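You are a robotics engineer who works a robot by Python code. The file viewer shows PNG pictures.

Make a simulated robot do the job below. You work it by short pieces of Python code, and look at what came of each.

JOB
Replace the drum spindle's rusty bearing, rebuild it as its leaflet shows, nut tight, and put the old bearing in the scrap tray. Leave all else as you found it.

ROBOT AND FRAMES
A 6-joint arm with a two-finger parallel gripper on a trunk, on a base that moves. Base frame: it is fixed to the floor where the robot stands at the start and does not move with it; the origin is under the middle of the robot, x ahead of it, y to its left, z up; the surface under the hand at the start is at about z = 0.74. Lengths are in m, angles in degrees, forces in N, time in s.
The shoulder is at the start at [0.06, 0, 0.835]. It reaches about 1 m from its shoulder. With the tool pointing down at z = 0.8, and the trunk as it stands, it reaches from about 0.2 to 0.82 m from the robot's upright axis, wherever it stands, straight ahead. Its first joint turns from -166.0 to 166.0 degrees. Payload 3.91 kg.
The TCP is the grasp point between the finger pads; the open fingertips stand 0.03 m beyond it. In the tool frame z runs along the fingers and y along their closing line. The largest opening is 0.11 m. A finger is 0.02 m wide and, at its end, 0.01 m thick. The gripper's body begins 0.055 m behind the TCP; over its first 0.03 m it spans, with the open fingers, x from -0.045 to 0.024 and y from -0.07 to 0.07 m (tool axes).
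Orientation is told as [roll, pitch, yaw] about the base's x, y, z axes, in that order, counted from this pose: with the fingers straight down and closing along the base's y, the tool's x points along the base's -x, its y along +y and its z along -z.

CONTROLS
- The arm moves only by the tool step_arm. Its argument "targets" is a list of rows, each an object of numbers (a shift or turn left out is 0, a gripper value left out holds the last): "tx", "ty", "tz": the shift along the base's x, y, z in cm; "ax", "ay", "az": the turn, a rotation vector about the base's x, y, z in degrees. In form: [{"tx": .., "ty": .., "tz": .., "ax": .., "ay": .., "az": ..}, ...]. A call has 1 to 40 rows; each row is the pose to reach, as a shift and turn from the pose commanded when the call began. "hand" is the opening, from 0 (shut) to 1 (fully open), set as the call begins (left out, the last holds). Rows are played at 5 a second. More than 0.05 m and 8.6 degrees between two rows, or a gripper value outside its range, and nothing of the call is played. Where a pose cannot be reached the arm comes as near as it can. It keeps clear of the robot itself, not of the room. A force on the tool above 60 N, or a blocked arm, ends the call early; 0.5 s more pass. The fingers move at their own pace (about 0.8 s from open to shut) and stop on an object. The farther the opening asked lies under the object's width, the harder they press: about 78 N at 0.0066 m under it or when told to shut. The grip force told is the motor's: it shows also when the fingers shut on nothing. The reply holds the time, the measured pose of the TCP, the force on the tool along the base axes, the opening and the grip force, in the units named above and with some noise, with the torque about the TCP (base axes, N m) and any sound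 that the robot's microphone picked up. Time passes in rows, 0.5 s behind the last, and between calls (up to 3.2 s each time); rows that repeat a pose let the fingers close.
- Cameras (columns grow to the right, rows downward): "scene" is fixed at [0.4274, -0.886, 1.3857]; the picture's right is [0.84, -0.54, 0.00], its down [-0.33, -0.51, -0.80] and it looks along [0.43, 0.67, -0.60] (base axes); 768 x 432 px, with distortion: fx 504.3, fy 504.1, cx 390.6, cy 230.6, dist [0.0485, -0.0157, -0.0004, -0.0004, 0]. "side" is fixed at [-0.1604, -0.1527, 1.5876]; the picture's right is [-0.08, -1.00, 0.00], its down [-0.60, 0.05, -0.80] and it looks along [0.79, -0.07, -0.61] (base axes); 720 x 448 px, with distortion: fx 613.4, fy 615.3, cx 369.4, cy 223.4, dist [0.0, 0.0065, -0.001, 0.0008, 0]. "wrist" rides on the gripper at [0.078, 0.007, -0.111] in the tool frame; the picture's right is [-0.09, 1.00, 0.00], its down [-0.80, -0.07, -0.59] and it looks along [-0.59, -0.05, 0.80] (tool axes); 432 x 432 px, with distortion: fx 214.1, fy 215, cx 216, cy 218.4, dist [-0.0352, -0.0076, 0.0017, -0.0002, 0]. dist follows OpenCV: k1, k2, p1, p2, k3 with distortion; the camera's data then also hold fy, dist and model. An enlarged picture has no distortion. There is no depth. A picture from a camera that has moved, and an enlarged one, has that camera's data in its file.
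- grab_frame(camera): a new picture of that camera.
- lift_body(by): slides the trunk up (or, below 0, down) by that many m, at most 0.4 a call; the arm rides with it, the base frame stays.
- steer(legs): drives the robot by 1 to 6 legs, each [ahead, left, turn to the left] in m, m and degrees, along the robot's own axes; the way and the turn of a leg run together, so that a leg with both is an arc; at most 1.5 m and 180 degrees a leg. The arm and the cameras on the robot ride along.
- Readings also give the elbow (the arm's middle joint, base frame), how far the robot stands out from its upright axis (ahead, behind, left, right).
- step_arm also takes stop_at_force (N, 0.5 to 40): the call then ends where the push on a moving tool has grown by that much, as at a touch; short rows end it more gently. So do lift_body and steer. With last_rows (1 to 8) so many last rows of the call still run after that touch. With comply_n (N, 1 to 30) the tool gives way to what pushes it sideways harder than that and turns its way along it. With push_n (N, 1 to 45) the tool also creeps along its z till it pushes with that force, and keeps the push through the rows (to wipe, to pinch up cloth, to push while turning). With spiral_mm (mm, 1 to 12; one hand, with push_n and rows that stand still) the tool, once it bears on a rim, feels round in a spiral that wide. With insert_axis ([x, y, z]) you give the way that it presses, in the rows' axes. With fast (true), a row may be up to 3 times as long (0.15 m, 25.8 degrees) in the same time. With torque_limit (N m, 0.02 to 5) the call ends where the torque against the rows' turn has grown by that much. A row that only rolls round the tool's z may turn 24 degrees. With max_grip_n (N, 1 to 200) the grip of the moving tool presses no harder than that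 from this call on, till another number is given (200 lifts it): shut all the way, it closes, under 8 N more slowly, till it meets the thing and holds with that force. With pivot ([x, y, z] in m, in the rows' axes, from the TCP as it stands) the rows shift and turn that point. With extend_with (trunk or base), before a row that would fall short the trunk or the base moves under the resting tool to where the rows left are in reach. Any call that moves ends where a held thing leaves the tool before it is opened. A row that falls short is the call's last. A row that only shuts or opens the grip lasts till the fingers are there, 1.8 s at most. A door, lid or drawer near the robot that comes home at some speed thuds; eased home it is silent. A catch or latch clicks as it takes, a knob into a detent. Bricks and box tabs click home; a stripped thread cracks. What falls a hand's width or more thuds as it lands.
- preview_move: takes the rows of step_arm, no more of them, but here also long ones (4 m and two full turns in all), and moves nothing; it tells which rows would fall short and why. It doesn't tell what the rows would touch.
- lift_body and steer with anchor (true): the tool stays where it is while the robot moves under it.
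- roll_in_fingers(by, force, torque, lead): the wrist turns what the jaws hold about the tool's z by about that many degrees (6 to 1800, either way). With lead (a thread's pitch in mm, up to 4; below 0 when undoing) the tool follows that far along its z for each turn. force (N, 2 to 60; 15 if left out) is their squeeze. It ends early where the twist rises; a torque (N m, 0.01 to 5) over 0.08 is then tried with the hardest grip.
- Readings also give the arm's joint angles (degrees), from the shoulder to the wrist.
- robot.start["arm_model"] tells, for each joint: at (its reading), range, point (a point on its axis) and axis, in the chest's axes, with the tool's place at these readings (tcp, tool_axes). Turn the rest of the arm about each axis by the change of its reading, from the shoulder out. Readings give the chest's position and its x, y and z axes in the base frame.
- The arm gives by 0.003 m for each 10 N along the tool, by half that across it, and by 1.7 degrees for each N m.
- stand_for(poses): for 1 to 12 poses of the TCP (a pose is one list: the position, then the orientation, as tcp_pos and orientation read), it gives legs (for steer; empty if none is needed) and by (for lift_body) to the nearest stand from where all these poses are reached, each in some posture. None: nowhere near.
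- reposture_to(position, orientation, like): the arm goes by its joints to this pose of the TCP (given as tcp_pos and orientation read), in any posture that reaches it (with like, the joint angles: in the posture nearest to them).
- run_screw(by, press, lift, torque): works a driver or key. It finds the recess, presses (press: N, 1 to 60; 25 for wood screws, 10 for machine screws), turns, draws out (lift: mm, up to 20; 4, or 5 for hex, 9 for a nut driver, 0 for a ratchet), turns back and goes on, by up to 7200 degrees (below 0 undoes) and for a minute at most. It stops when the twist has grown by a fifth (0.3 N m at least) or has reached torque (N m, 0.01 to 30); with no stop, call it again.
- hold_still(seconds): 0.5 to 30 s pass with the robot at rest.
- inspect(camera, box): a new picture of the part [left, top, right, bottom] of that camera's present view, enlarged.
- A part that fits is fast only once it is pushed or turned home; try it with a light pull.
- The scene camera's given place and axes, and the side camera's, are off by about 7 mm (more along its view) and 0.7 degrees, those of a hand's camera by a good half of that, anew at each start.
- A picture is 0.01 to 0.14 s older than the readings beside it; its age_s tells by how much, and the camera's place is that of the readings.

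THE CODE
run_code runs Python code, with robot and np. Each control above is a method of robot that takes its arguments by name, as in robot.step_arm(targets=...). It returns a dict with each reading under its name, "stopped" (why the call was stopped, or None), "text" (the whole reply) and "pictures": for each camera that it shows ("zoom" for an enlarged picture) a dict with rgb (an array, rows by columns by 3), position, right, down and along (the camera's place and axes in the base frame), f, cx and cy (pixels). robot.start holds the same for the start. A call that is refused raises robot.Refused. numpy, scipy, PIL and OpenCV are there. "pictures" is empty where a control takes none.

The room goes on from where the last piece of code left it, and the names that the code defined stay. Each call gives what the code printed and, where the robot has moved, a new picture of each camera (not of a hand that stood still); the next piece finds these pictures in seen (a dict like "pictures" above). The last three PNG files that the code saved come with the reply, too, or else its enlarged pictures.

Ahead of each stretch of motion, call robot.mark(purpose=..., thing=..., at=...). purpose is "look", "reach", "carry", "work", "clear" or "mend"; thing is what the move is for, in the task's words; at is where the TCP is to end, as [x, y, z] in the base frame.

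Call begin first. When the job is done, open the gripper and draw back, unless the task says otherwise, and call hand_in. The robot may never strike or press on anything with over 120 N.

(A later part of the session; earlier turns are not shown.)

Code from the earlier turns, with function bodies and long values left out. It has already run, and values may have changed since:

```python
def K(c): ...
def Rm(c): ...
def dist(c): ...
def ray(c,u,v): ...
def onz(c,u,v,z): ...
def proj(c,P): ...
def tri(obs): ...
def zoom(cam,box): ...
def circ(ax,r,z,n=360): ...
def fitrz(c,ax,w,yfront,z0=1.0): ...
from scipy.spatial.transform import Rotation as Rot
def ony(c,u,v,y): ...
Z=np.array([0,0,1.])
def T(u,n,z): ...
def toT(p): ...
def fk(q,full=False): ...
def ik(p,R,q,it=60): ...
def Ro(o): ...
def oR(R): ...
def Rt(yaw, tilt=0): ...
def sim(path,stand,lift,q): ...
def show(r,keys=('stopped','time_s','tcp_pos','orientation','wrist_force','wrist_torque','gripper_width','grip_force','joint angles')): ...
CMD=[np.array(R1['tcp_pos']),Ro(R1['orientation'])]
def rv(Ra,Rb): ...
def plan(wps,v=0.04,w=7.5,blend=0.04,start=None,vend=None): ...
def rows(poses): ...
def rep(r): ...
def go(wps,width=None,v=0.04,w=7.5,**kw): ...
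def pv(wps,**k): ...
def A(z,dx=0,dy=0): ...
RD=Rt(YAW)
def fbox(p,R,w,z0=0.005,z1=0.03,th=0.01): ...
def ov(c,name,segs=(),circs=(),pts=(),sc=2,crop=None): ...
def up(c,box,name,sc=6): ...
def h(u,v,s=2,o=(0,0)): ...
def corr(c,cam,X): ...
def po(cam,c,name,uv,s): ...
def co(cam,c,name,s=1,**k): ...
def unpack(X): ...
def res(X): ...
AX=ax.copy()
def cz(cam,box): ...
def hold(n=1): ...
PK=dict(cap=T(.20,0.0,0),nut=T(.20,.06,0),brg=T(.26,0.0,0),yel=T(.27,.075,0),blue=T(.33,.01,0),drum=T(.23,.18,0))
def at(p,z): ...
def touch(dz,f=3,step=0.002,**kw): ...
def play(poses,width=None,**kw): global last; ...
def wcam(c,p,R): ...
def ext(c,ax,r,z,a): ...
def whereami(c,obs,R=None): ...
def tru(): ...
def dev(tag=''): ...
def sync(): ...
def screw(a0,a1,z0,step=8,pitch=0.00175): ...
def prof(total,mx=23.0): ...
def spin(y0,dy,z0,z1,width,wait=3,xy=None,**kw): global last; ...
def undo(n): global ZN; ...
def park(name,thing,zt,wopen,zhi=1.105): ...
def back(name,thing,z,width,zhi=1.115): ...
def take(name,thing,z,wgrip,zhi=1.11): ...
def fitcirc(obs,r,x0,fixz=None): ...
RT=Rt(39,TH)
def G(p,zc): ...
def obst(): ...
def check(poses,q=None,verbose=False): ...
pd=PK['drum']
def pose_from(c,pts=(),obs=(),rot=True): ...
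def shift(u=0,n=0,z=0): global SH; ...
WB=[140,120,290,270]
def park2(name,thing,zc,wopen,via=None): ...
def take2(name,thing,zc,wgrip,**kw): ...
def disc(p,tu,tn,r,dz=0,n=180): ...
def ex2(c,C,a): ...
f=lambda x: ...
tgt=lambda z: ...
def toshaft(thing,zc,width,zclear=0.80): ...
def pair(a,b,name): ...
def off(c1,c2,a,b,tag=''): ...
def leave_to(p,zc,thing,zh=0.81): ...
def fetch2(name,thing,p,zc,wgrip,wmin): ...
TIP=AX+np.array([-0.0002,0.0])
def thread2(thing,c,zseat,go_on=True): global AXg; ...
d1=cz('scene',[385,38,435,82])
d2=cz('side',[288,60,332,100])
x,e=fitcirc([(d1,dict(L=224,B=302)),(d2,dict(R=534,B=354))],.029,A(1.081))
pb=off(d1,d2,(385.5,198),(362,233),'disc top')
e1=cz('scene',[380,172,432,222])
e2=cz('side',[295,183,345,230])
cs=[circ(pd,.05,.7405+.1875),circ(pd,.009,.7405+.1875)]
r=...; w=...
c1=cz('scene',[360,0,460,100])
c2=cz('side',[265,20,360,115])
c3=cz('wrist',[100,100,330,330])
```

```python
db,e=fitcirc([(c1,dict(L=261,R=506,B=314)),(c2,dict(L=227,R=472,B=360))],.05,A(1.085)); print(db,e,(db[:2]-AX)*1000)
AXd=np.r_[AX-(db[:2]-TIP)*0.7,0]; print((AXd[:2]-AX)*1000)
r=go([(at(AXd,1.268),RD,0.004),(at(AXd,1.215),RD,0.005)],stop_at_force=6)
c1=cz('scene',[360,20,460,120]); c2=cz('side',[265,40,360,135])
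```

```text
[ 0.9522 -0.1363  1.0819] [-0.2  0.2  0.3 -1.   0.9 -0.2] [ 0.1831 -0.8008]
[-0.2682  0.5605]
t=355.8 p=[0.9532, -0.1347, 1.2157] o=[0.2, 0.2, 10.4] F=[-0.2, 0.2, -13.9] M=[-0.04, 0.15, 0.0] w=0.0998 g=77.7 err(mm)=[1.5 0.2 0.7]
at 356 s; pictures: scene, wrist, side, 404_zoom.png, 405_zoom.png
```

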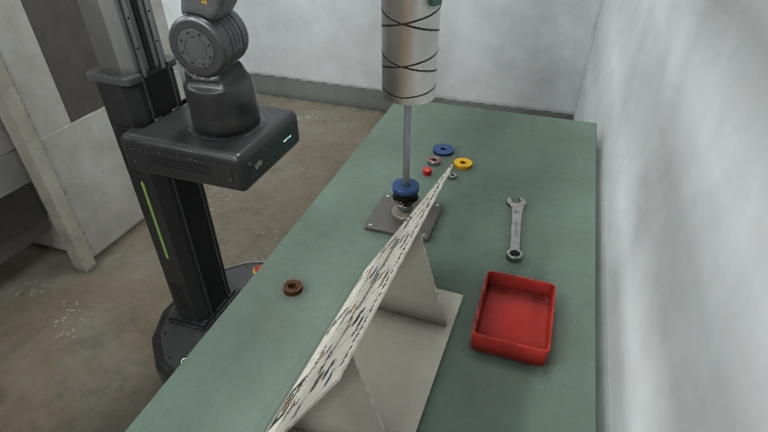

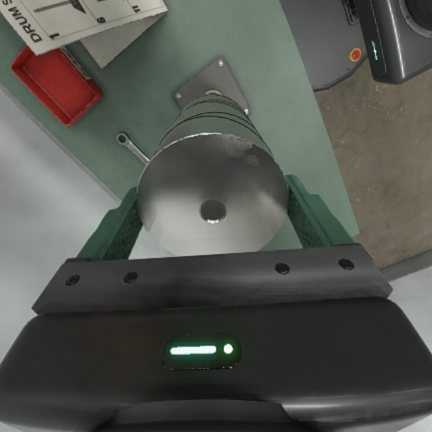

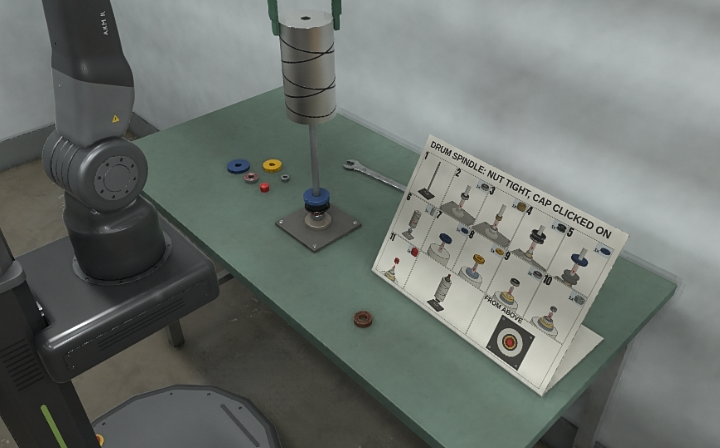

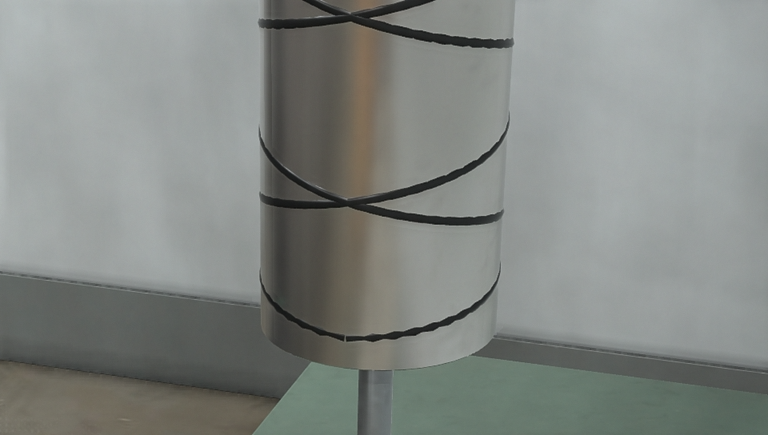

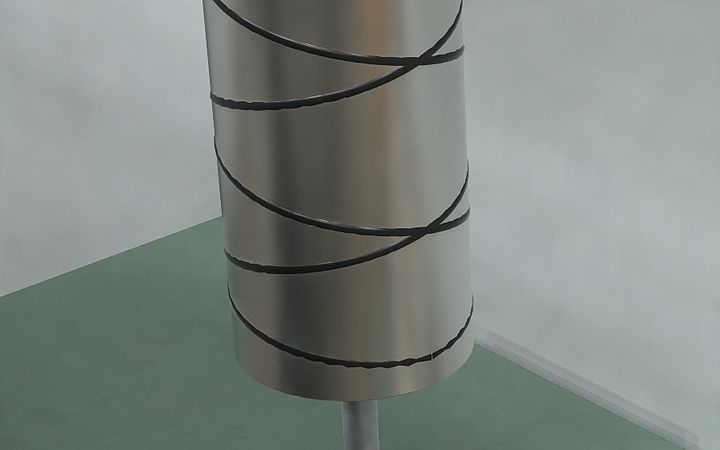

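```python
AXd=AXd+np.array([-0.0003,0,0])
r=go([(at(AXd,1.11),RD,0.016)])
if np.abs(np.array(r['wrist_force'])-[0,0,-13.3]).max()<4:
    r=go([(at(AXd,1.027),RD,0.005)],stop_at_force=8)
    if not r['stopped']:
        r=touch(-0.013,f=10); print(CMD[0])
c1=cz('scene',[365,60,455,150]); c2=cz('side',[275,185,360,245]); c3=cz('wrist',[100,100,330,330])
ov(c1,'a.png',circs=[circ(AX,.05,1.0136)],sc=1); ov(c2,'b.png',circs=[circ(AX,.05,.8261)],sc=1)
```

```text
t=358.2 p=[0.9508, -0.136, 1.1109] o=[0.2, 0.1, 10.4] F=[-0.4, 0.2, -13.7] M=[0.01, 0.03, 0.01] w=0.0998 g=78.0 err(mm)=[-0.6 -1.1  0.9]  
t=362.5 p=[0.9496, -0.1347, 1.0273] o=[0.2, 0.1, 10.4] F=[0.0, -0.5, -13.5] M=[-0.01, -0.04, 0.01] w=0.0998 g=78.1 err(mm)=[-1.8  0.2  0.3]  
t=364.5 p=[0.9512, -0.1366, 1.0207] o=[0.2, 0.0, 10.4] F=[0.1, 0.5, -14.0] M=[-0.02, 0.02, 0.01] w=0.0998 g=78.3 err(mm)=[-0.2 -1.7  0. ] STOP:stopped in row 7: the force on the tool changed by as much as was asked; the commanded pose now lies on the row's line, as far along as the tool got 
[ 0.9514 -0.1349  1.0207]
at 364 s; pictures: scene, wrist, side, a.png, b.png
```

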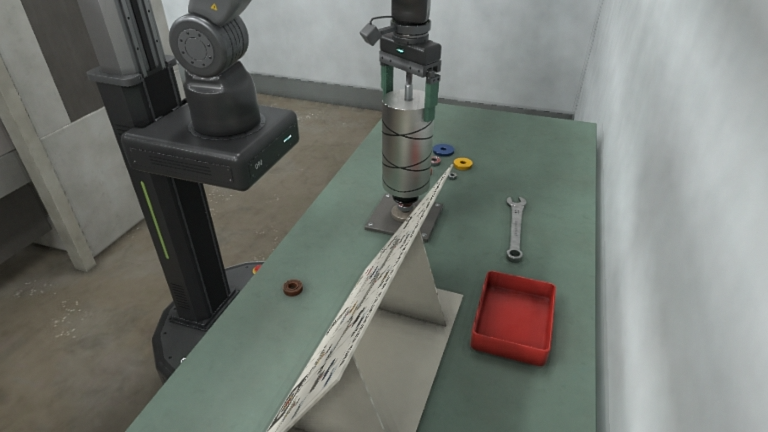

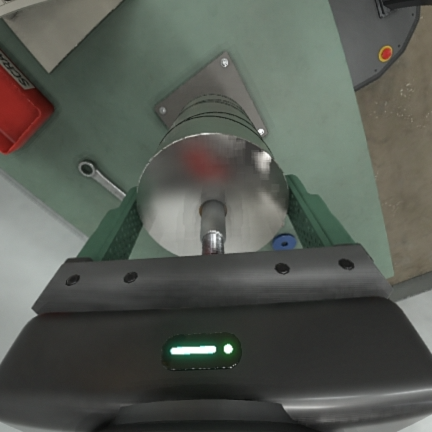

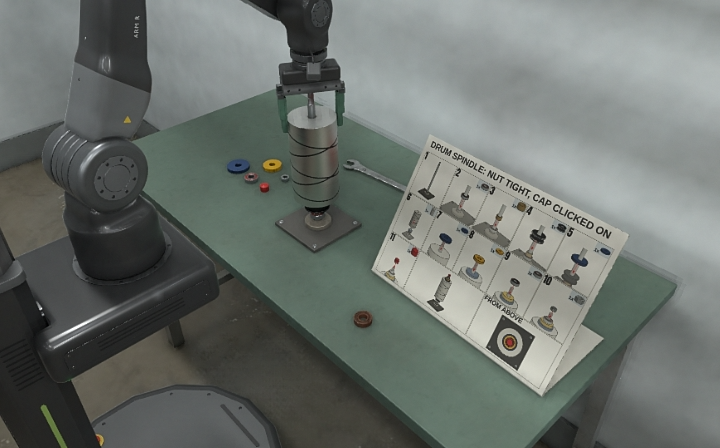

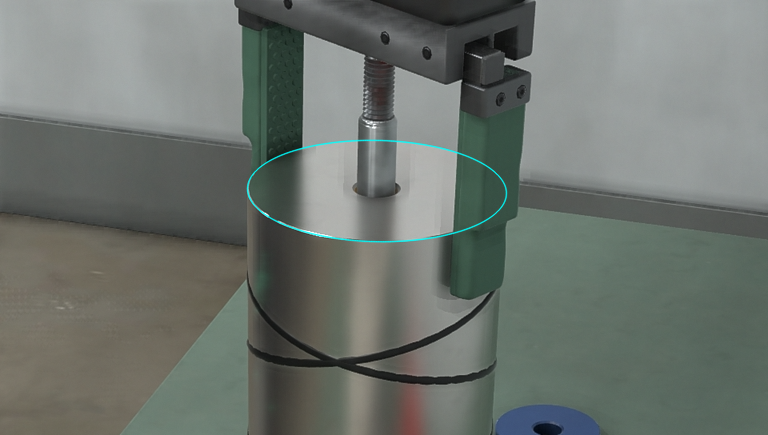

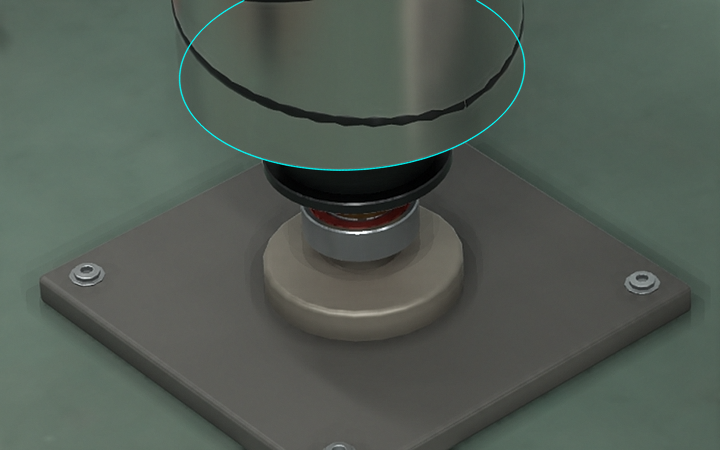

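```python
robot.mark(purpose='clear',thing='drum',at=A(1.115).tolist())
r=play([(CMD[0]-Z*0.001,RD)]*3,width=0.11)
def hover(name,thing,z=0.795):
    p=PK[name]; robot.mark(purpose='reach',thing=thing,at=at(p,0.771).tolist())
    z0=CMD[0][2]
    r=go([(at(CMD[0],z0+0.03),RD,0.02),(at(CMD[0],1.125),RD,0.035),(at(p,1.115),RD),(at(p,z+0.03),RD),(at(p,z),RD,0.02)]); dev()
    return cz('wrist',[130,90,300,260])
c3=hover('blue','upper blue disc')
ov(wcam(c3,*CMD),'c.png',fbox(CMD[0],CMD[1],.11+.0016),[circ(PK['blue'],.029,.7405+.0085),circ(PK['blue'],.009,.7405+.009)])
```

```text
t=365.6 p=[0.9497, -0.1352, 1.0199] o=[0.4, 0.0, 10.6] F=[0.4, -0.1, -0.3] M=[-0.01, 0.0, 0.01] w=0.1101 g=0.0 err(mm)=[-1.7 -0.3  0.2]  {'mean force': [-0.37, -0.01, 0.0]}
t=371.3 p=[1.214, 0.0652, 0.795] o=[0.4, 0.0, 10.6] F=[0.0, 0.3, 0.0] M=[-0.04, -0.03, -0.01] w=0.1101 g=0.0 err(mm)=[-0.7  0.8  0. ]  
 true [1.2145 0.0652 0.7946] true-cmd mm [-0.24  0.78 -0.35] deg [ 0.39  0.14 -0.03]
at 371 s; pictures: scene, wrist, side, c.png
```

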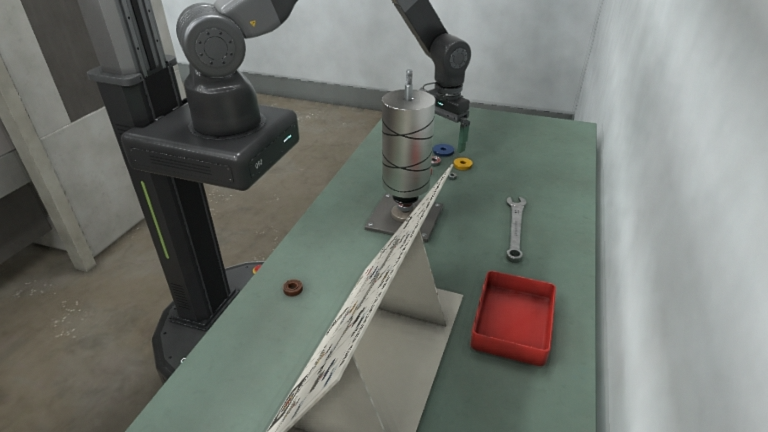

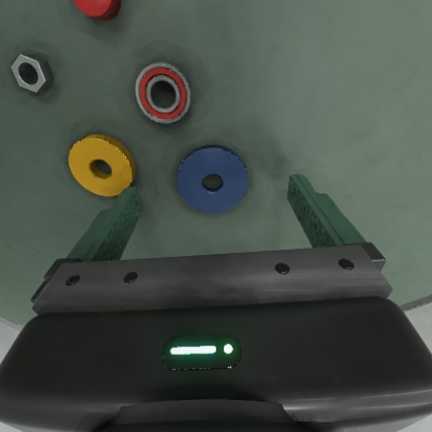

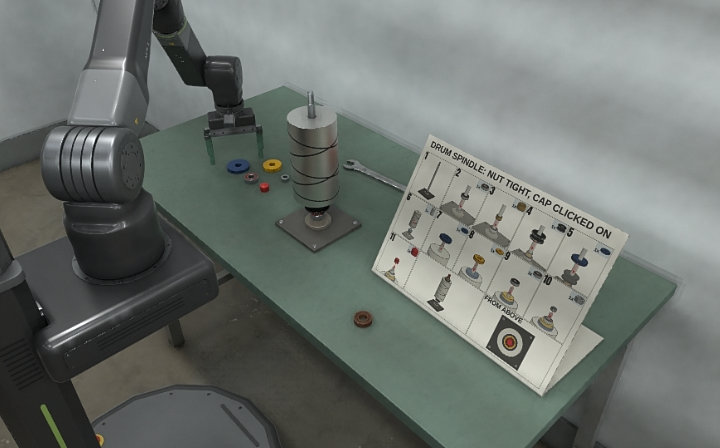

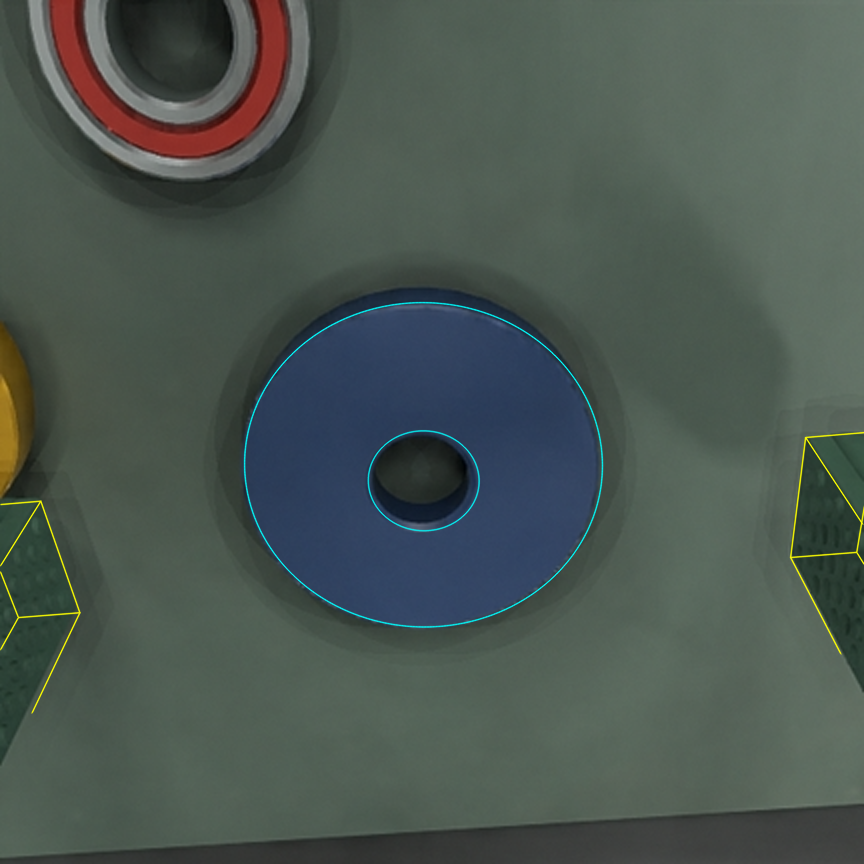

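```python
CMD[1]=Rot.from_rotvec(np.radians([0.3,0.05,0])).as_matrix()@RD
def fetch(name,thing,p,zt,wpre,wgrip,wmin,ztop=1.112,wait=0,**kw):
    r=play(hold(wait)+plan([(at(p,zt),RD,0.006)]),width=wpre)
    r=play(hold(3),width=wgrip,**kw)
    if not(r['grip_force']>15 and r['gripper_width']>wmin and np.abs(r['wrist_force']).max()<8): print('grip?'); return None
    robot.mark(purpose='carry',thing=thing,at=A(ztop).tolist())
    r=go([(at(p,zt+0.03),RD,0.02),(at(p,1.115),RD),(A(1.128),RD,0.035),(A(ztop),RD,0.008)]); dev()
    return cz('scene',[385,42,435,86]),cz('side',[288,64,332,104]),cz('wrist',WB)
d1,d2,c3=fetch('blue','upper blue disc',PK['blue'],0.7718,0.072,0.0535,0.055,wait=2)
```

```text
t=373.7 p=[1.2131, 0.0647, 0.7696] o=[-0.2, 0.3, 10.5] F=[0.5, 0.6, -0.6] M=[0.01, -0.02, -0.02] w=0.0719 g=0.0 err(mm)=[-1.6  0.3 -2.2]  
t=374.8 p=[1.2132, 0.065, 0.7697] o=[-0.6, 0.1, 10.5] F=[-0.1, 0.1, -0.5] M=[0.06, -0.02, -0.01] w=0.0559 g=30.2 err(mm)=[-1.5  0.6 -2.1]  {'mean force': [0.01, 0.34, 0.38]}
t=380.2 p=[0.952, -0.1386, 1.111] o=[0.0, 0.2, 10.7] F=[-0.9, 0.9, 0.0] M=[-0.01, 0.0, 0.02] w=0.0559 g=30.8 err(mm)=[ 0.  -3.1 -1. ]  
 true [ 0.9533 -0.1361  1.1106] true-cmd mm [ 1.35 -0.67 -1.38] deg [-0.01  0.12  0.05]
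at 380 s; pictures: scene, wrist, side, 423_zoom.png, 424_zoom.png, 425_zoom.png
```

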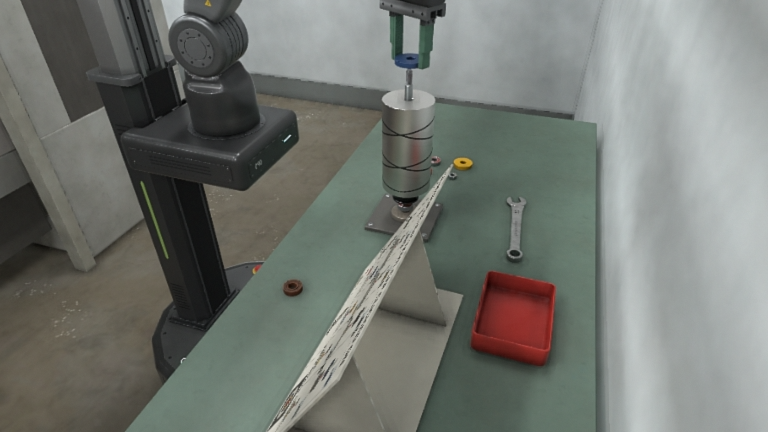

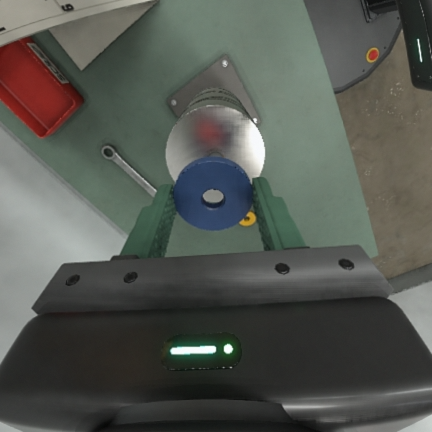

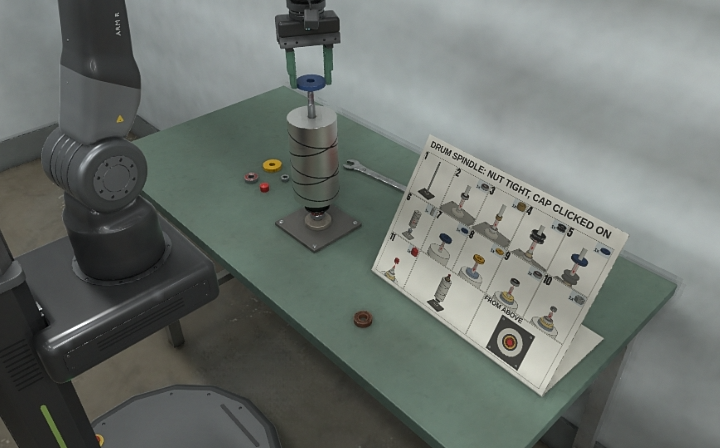

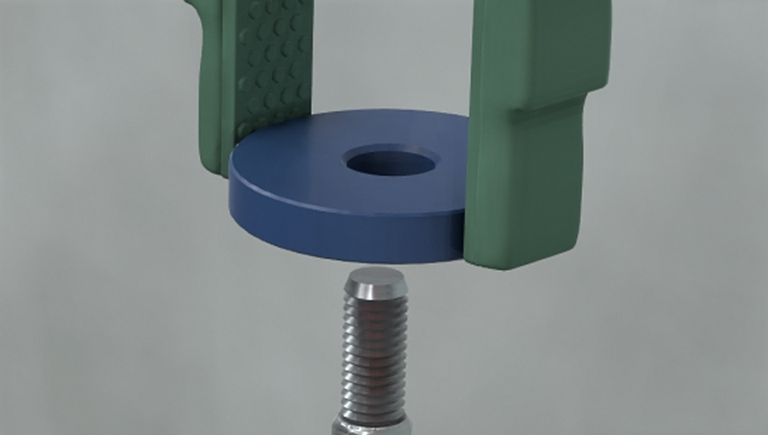

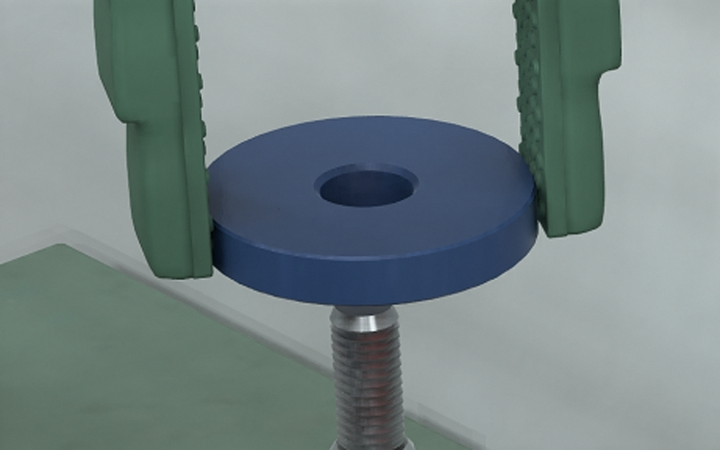

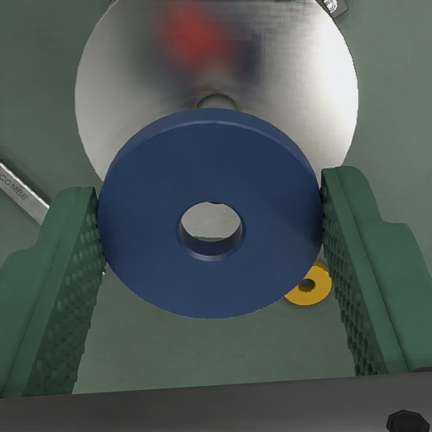

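```python
pb=off(d1,d2,(391,160),(366,185),'disc top')
def thread(thing,c,zseat,f=5):
    CMD[0][:2]+=c[:2]-TIP
    robot.mark(purpose='carry',thing=thing,at=A(zseat).tolist())
    r=go([(A(1.104),RD,0.004),(A(zseat+0.006),RD,0.005)],stop_at_force=6)
    if r['stopped'] or np.abs(r['wrist_force']).max()>5: return False
    r=touch(-0.012,f=f); print('z',CMD[0][2]); return bool(r['stopped']) and abs(CMD[0][2]-zseat)<0.003
ok=thread('upper blue disc',pb,1.0445)
e1=cz('scene',[375,60,445,120])
ov(e1,'a.png',circs=[circ(AX,.029,1.0228),circ(AX,.029,1.0136)],sc=1)
if ok:
    robot.mark(purpose='clear',thing='upper blue disc',at=A(1.12).tolist())
    r=play(hold(1),width=0.07)
    c3=hover('yel','yellow disc')
    ov(wcam(c3,*CMD),'c.png',fbox(CMD[0],CMD[1],.07+.0016),[circ(PK['yel'],.024,.7405+.0085),circ(PK['yel'],.009,.7405+.009)])
```

```text
disc top z 1.0898 xy off mm [ 1.16 -1.59] u,n [-0.1   1.97] miss 0.13
t=383.6 p=[0.9513, -0.1356, 1.049] o=[-0.3, 0.2, 10.5] F=[1.4, -3.1, 1.2] M=[-0.1, -0.08, -0.01] w=0.0559 g=30.7 err(mm)=[-0.7 -0.1 -1.5]  
t=385.0 p=[0.9498, -0.1345, 1.0447] o=[0.0, 0.3, 10.5] F=[0.3, -1.7, -0.6] M=[-0.09, -0.02, 0.0] w=0.0559 g=30.3 err(mm)=[-2.2  1.   0. ] STOP:stopped in row 4: the force on the tool changed by as much as was asked; the commanded pose now lies on the row's line, as far along as the tool got 
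z 1.0447
t=386.2 p=[0.9495, -0.134, 1.0444] o=[0.0, 0.3, 10.5] F=[-0.7, -0.4, 0.1] M=[0.01, 0.02, -0.02] w=0.0703 g=0.0 err(mm)=[-2.5  1.5 -0.3]  {'mean force': [-0.17, -0.72, 0.54]}
t=391.4 p=[1.2069, -0.0222, 0.7947] o=[0.0, 0.3, 10.5] F=[-0.3, -0.1, 0.0] M=[0.0, -0.03, -0.01] w=0.0703 g=0.2 err(mm)=[-2.1  1.6 -0.3]  
 true [ 1.2068 -0.0213  0.7962] true-cmd mm [-2.22  2.58  1.17] deg [-0.07  0.29 -0.02]
at 391 s; pictures: scene, wrist, side, a.png, c.png
```

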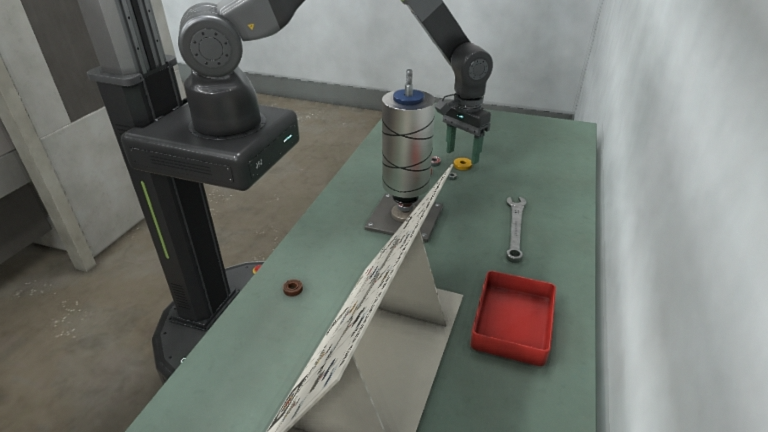

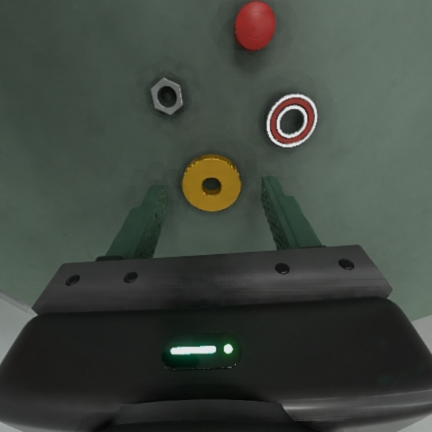

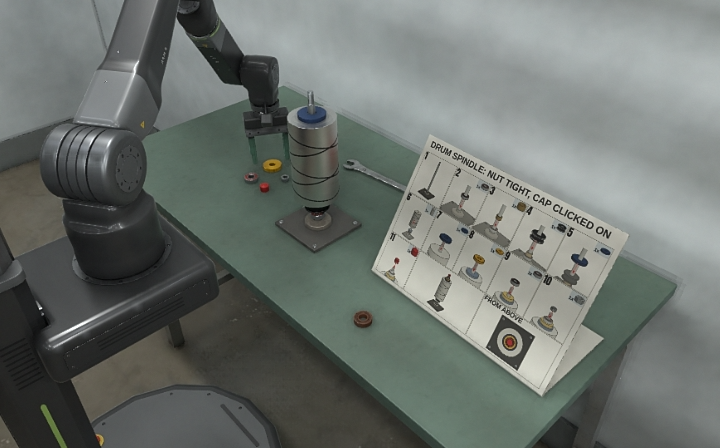

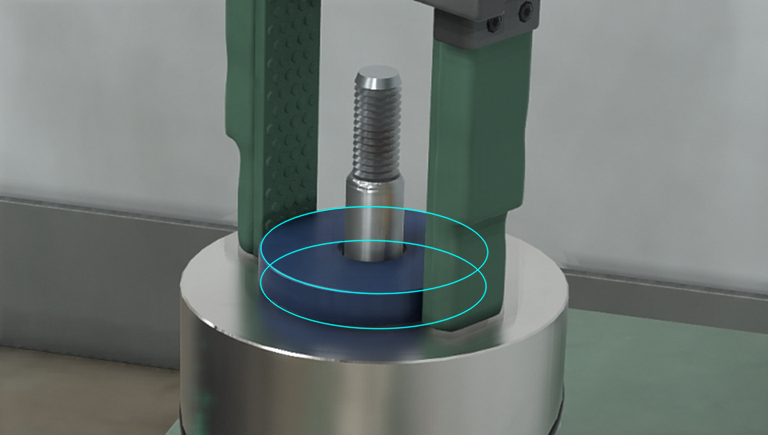

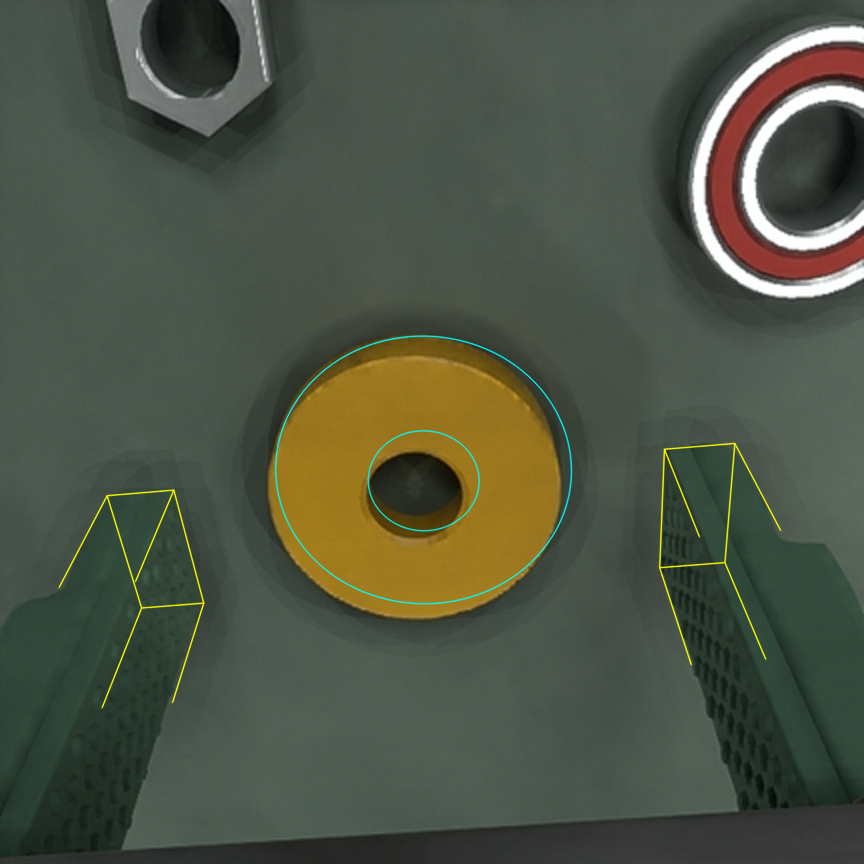

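```python
CMD[0][:2]+=np.array([-0.0018,0.0014])
def loc(c3,r,z,d,x0):
    x,e=fitcirc([(wcam(c3,*CMD),{a:(v+.5)/2-.5 for a,v in d.items()})],r,np.array(x0[:2]),fixz=z); print('loc',x,e,(x-x0[:2])*1000); return x
p=loc(c3,.024,.749,dict(L=268,R=561,T=354,B=620),PK['yel'])
d1,d2,c3=fetch('yel','yellow disc',p,0.772,0.064,0.0435,0.045)
```

```text
loc [ 1.2104 -0.0236] [ 0.1 -0.1  0.8 -1.2] [1.403  0.2709]
t=392.9 p=[1.2111, -0.0224, 0.7716] o=[-0.3, 0.1, 10.5] F=[0.1, 0.0, -0.4] M=[-0.01, -0.01, -0.01] w=0.0645 g=0.1 err(mm)=[ 0.7  1.2 -0.4]  
t=394.1 p=[1.2111, -0.0224, 0.7718] o=[-0.2, 0.3, 10.5] F=[-0.6, 0.1, -0.6] M=[0.0, -0.04, -0.03] w=0.0461 g=30.1 err(mm)=[ 0.7  1.2 -0.2]  {'mean force': [0.08, 0.11, 0.04]}
t=399.2 p=[0.9523, -0.1373, 1.113] o=[-0.2, 0.1, 10.7] F=[0.4, -0.2, -0.7] M=[0.02, -0.03, 0.0] w=0.0461 g=30.6 err(mm)=[ 0.3 -1.8  1. ]  
 true [ 0.9537 -0.1365  1.1115] true-cmd mm [ 1.72 -1.02 -0.5 ] deg [-0.15 -0.02  0.07]
at 399 s; pictures: scene, wrist, side, 439_zoom.png, 440_zoom.png, 441_zoom.png
```

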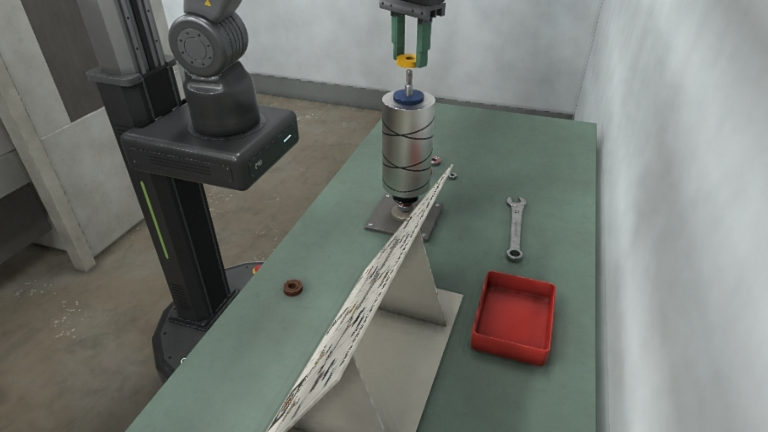

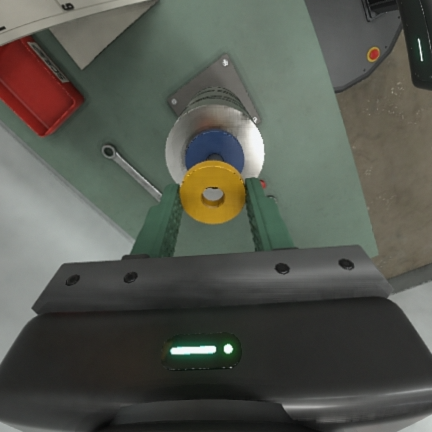

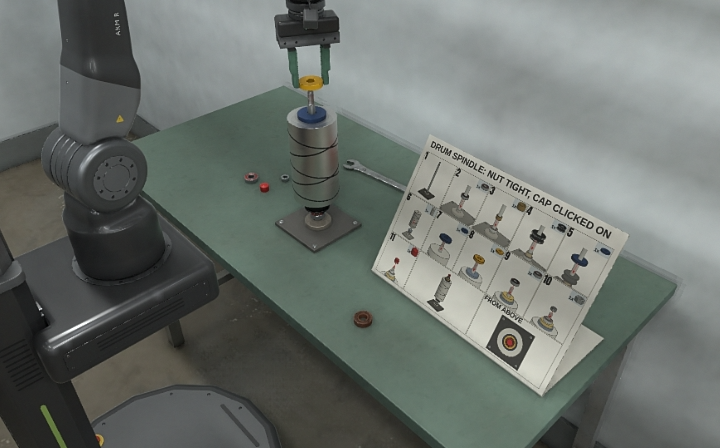

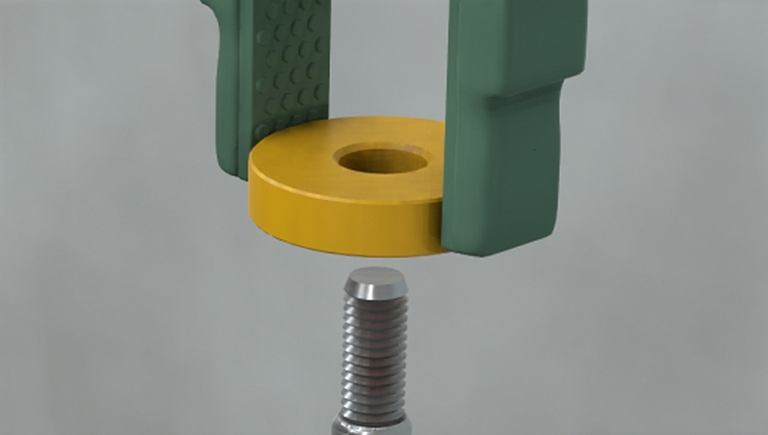

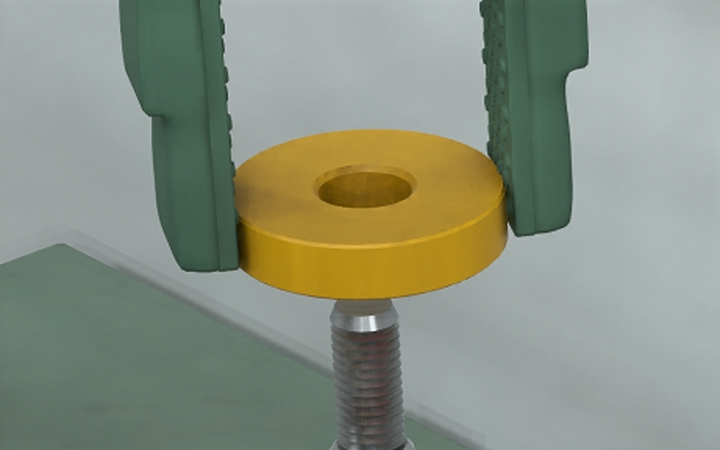

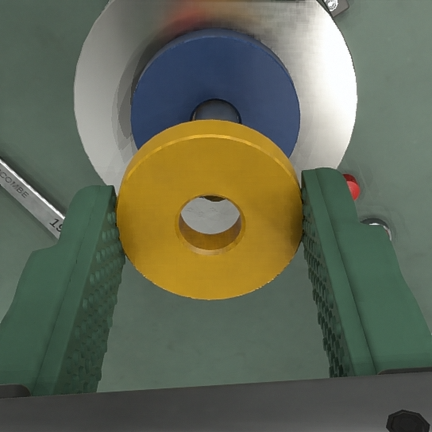

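```python
pb=off(d1,d2,(382.5,158),(365.5,186),'disc top')
c=np.r_[TIP+(pb[:2]-TIP)*0.6,0]
ok=thread('yellow disc',c,1.0543)
e1=cz('scene',[375,60,445,120])
ov(e1,'a.png',circs=[circ(AX,.024,1.0322),circ(AX,.024,1.0228)],sc=1)
if ok:
    robot.mark(purpose='clear',thing='yellow disc',at=A(1.12).tolist())
    r=play(hold(1),width=0.06)
    c3=hover('brg','upper bearing')
    ov(wcam(c3,*CMD),'c.png',fbox(CMD[0],CMD[1],.06+.0016),[circ(PK['brg'],.0175,.7405+.0105)])
```

```text
disc top z 1.0905 xy off mm [-0.67 -1.53] u,n [-1.48  0.77] miss 0.13
t=402.1 p=[0.9519, -0.1363, 1.0614] o=[-0.2, 0.1, 10.7] F=[0.4, 0.1, -0.1] M=[0.02, 0.01, 0.02] w=0.0461 g=30.6 err(mm)=[-0.1 -0.8  1.1]  
t=403.7 p=[0.9523, -0.1352, 1.0529] o=[-0.2, 0.1, 10.7] F=[0.1, -0.3, -0.7] M=[0.02, 0.01, 0.02] w=0.0461 g=30.5 err(mm)=[ 0.3  0.3 -0. ] STOP:stopped in row 6: the force on the tool changed by as much as was asked; the commanded pose now lies on the row's line, as far along as the tool got 
z 1.0529000000000004
t=404.5 p=[0.9538, -0.1354, 1.0543] o=[-0.2, 0.1, 10.7] F=[0.8, 0.1, 0.4] M=[-0.02, -0.05, 0.02] w=0.0603 g=0.0 err(mm)=[1.8 0.1 1.4]  {'mean force': [-0.17, 0.19, 0.39]}
t=409.5 p=[1.1548, 0.028, 0.797] o=[-0.2, 0.1, 10.7] F=[-0.3, -0.5, 0.1] M=[0.0, 0.0, 0.0] w=0.0603 g=0.0 err(mm)=[ 0.8 -0.1  2. ]  
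 true [1.1556 0.0275 0.7981] true-cmd mm [ 1.56 -0.63  3.07] deg [-0.23  0.13  0.06]
at 410 s; pictures: scene, wrist, side, a.png, c.png
```

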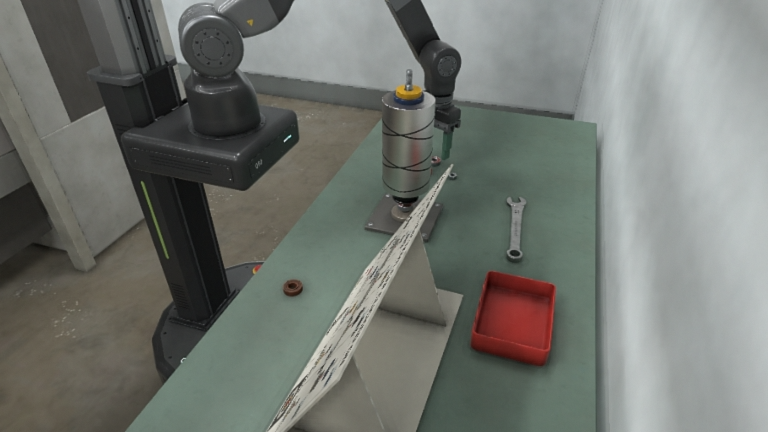

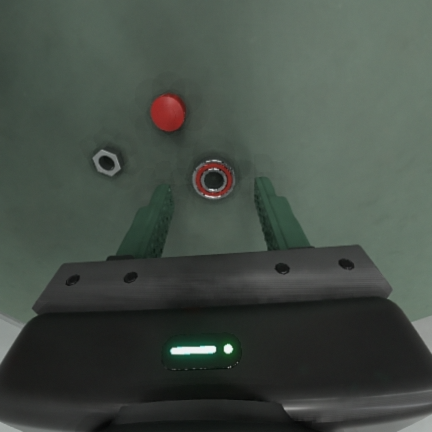

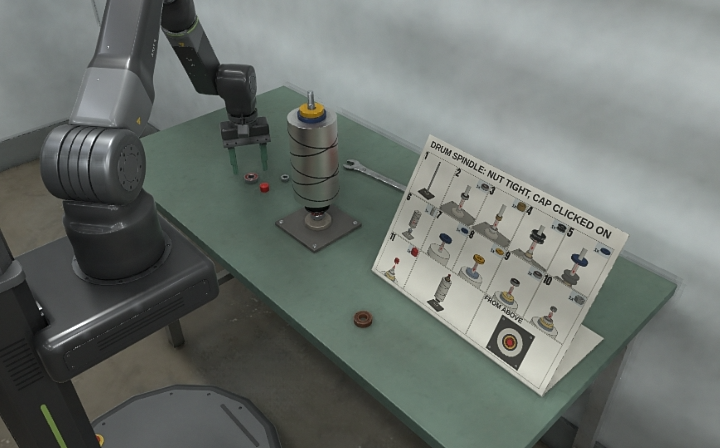

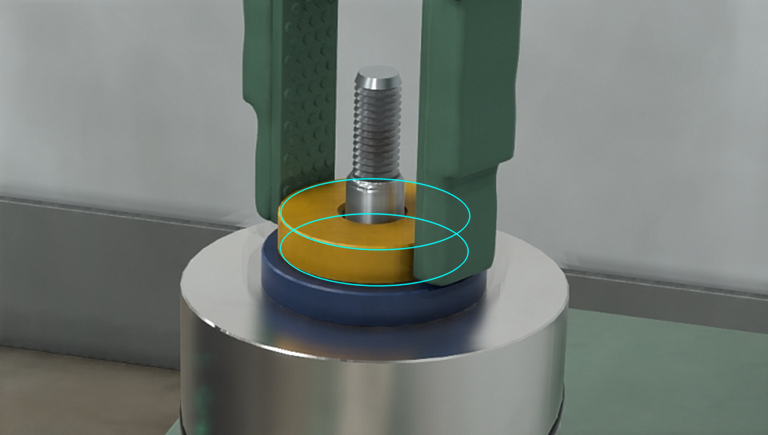

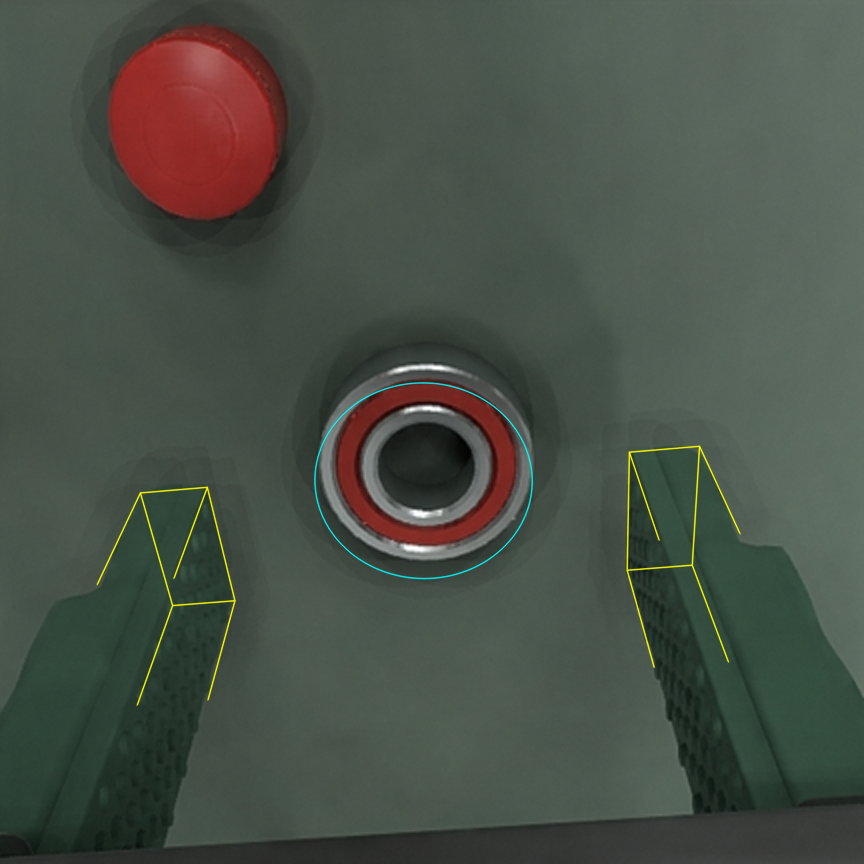

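```python
CMD[0]=CMD[0]+np.array([0.0007,0,0.0019])
p=loc(c3,.0175,.751,dict(L=319,R=534,T=364,B=560),PK['brg'])
d1,d2,c3=fetch('brg','upper bearing',p,0.772,0.05,0.031,0.032)
```

```text
loc [1.1524 0.0285] [-0.5  0.5 -0.3  0.5] [-1.5938  0.3392]
t=411.0 p=[1.152, 0.0292, 0.7742] o=[-0.2, 0.2, 10.7] F=[-0.2, 0.7, 0.4] M=[0.03, 0.01, -0.03] w=0.05 g=0.1 err(mm)=[-0.4  0.7  2.2]  
t=412.2 p=[1.152, 0.0289, 0.7716] o=[-0.6, -0.1, 10.7] F=[-0.2, 0.5, 0.0] M=[0.0, -0.02, 0.03] w=0.0336 g=29.7 err(mm)=[-0.4  0.4 -0.4]  {'mean force': [-0.09, 0.13, 0.09]}
t=417.0 p=[0.95, -0.1347, 1.111] o=[-0.3, 0.0, 10.6] F=[0.0, -0.8, -0.6] M=[0.02, 0.04, 0.02] w=0.0336 g=29.7 err(mm)=[-2.   0.8 -1. ]  
 true [ 0.953  -0.1352  1.1113] true-cmd mm [ 1.02  0.29 -0.72] deg [-0.26 -0.02  0.03]
at 417 s; pictures: scene, wrist, side, 455_zoom.png, 456_zoom.png, 457_zoom.png
```

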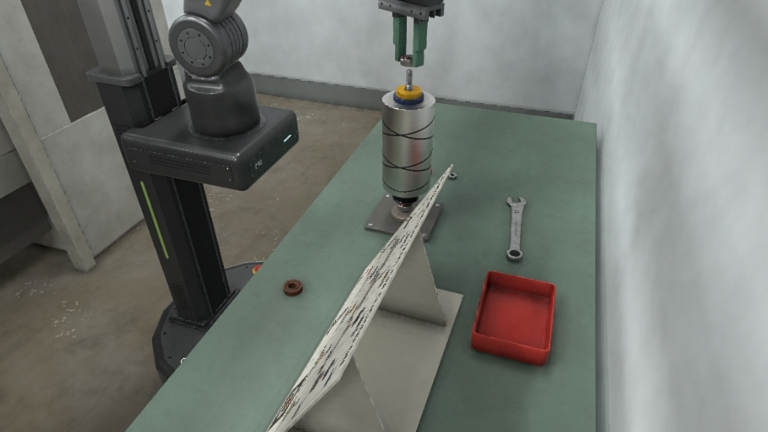

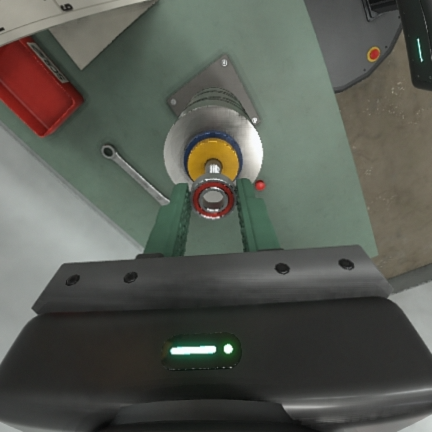

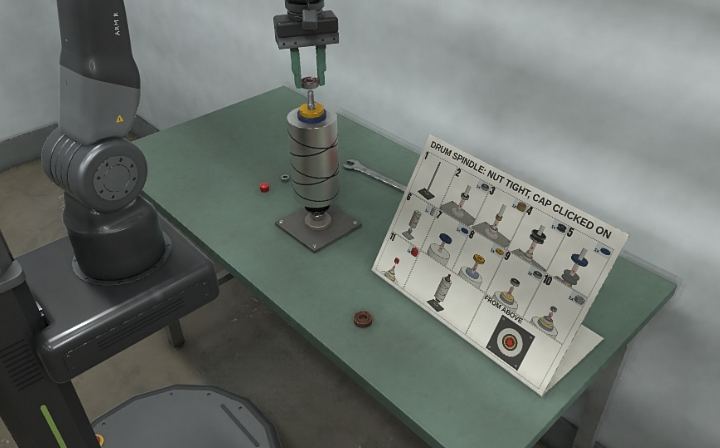

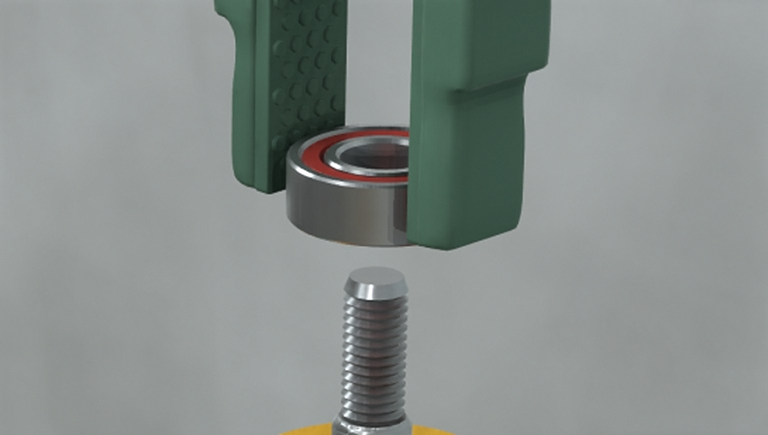

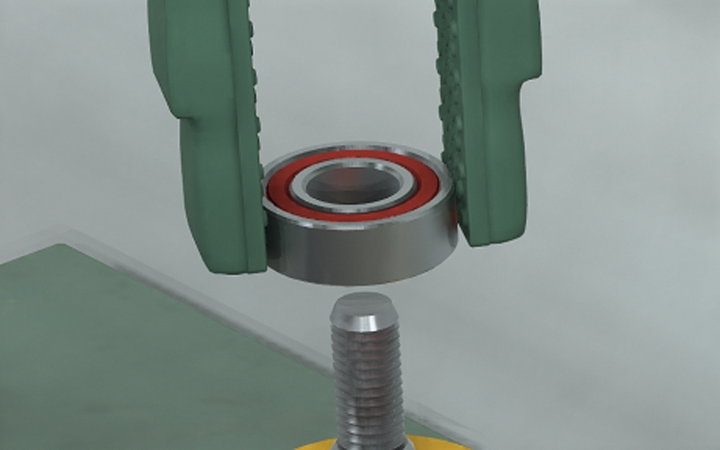

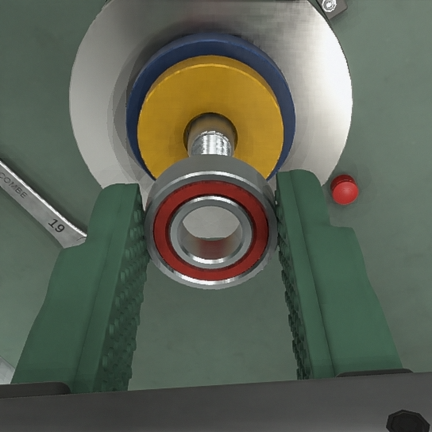

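```python
x,e=fitcirc([(d1,dict(L=286.5,T=125,B=188)),(d2,dict(T=141,B=229,R=454))],.0175,A(1.091)); print(x,e,(x[:2]-AX)*1000)
c=np.r_[TIP+(x[:2]-TIP)*0.8,0]
ok=thread('upper bearing',c,1.0637)
e1=cz('scene',[375,60,445,120])
ov(e1,'a.png',circs=[circ(AX,.0175,1.0437),circ(AX,.0175,1.0325)],sc=1)
if ok:
    robot.mark(purpose='clear',thing='upper bearing',at=A(1.12).tolist())
    r=play(hold(1),width=0.046)
    c3=hover('nut','nut')
    ov(wcam(c3,*CMD),'c.png',fbox(CMD[0],CMD[1],.046+.0016),[circ(PK['nut'],.0065,.7405+.0095)])
```

```text
[ 0.9535 -0.1346  1.0898] [ 0.6 -1.2 -0.5  1.8  0.   0.2] [1.5179 0.9149]
t=419.6 p=[0.9494, -0.1349, 1.0699] o=[-0.3, -0.1, 10.6] F=[1.0, 0.2, 0.8] M=[0.01, 0.01, 0.01] w=0.0336 g=29.9 err(mm)=[-2.6  0.6  0.2]  
t=421.1 p=[0.9487, -0.1368, 1.0652] o=[-0.3, -0.1, 10.6] F=[0.8, 0.4, -0.4] M=[0.02, -0.02, 0.01] w=0.0336 g=29.3 err(mm)=[-3.3 -1.3 -0. ] STOP:stopped in row 5: the force on the tool changed by as much as was asked; the commanded pose now lies on the row's line, as far along as the tool got 
z 1.0652000000000004
t=422.5 p=[0.9504, -0.1354, 1.064] o=[-0.3, 0.0, 10.6] F=[0.0, -0.4, -0.1] M=[0.02, 0.0, -0.01] w=0.0467 g=0.1 err(mm)=[-1.6  0.1 -1.2]  {'mean force': [0.11, 0.28, 0.04]}
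t=427.3 p=[1.1434, -0.0562, 0.7939] o=[-0.3, 0.0, 10.6] F=[0.8, -0.2, -0.3] M=[-0.01, 0.01, 0.05] w=0.0467 g=0.0 err(mm)=[-1.8  0.  -1.1]  
 true [ 1.1458 -0.0558  0.7937] true-cmd mm [ 0.65  0.43 -1.29] deg [-0.26 -0.18  0.  ]
at 427 s; pictures: scene, wrist, side, a.png, c.png
```

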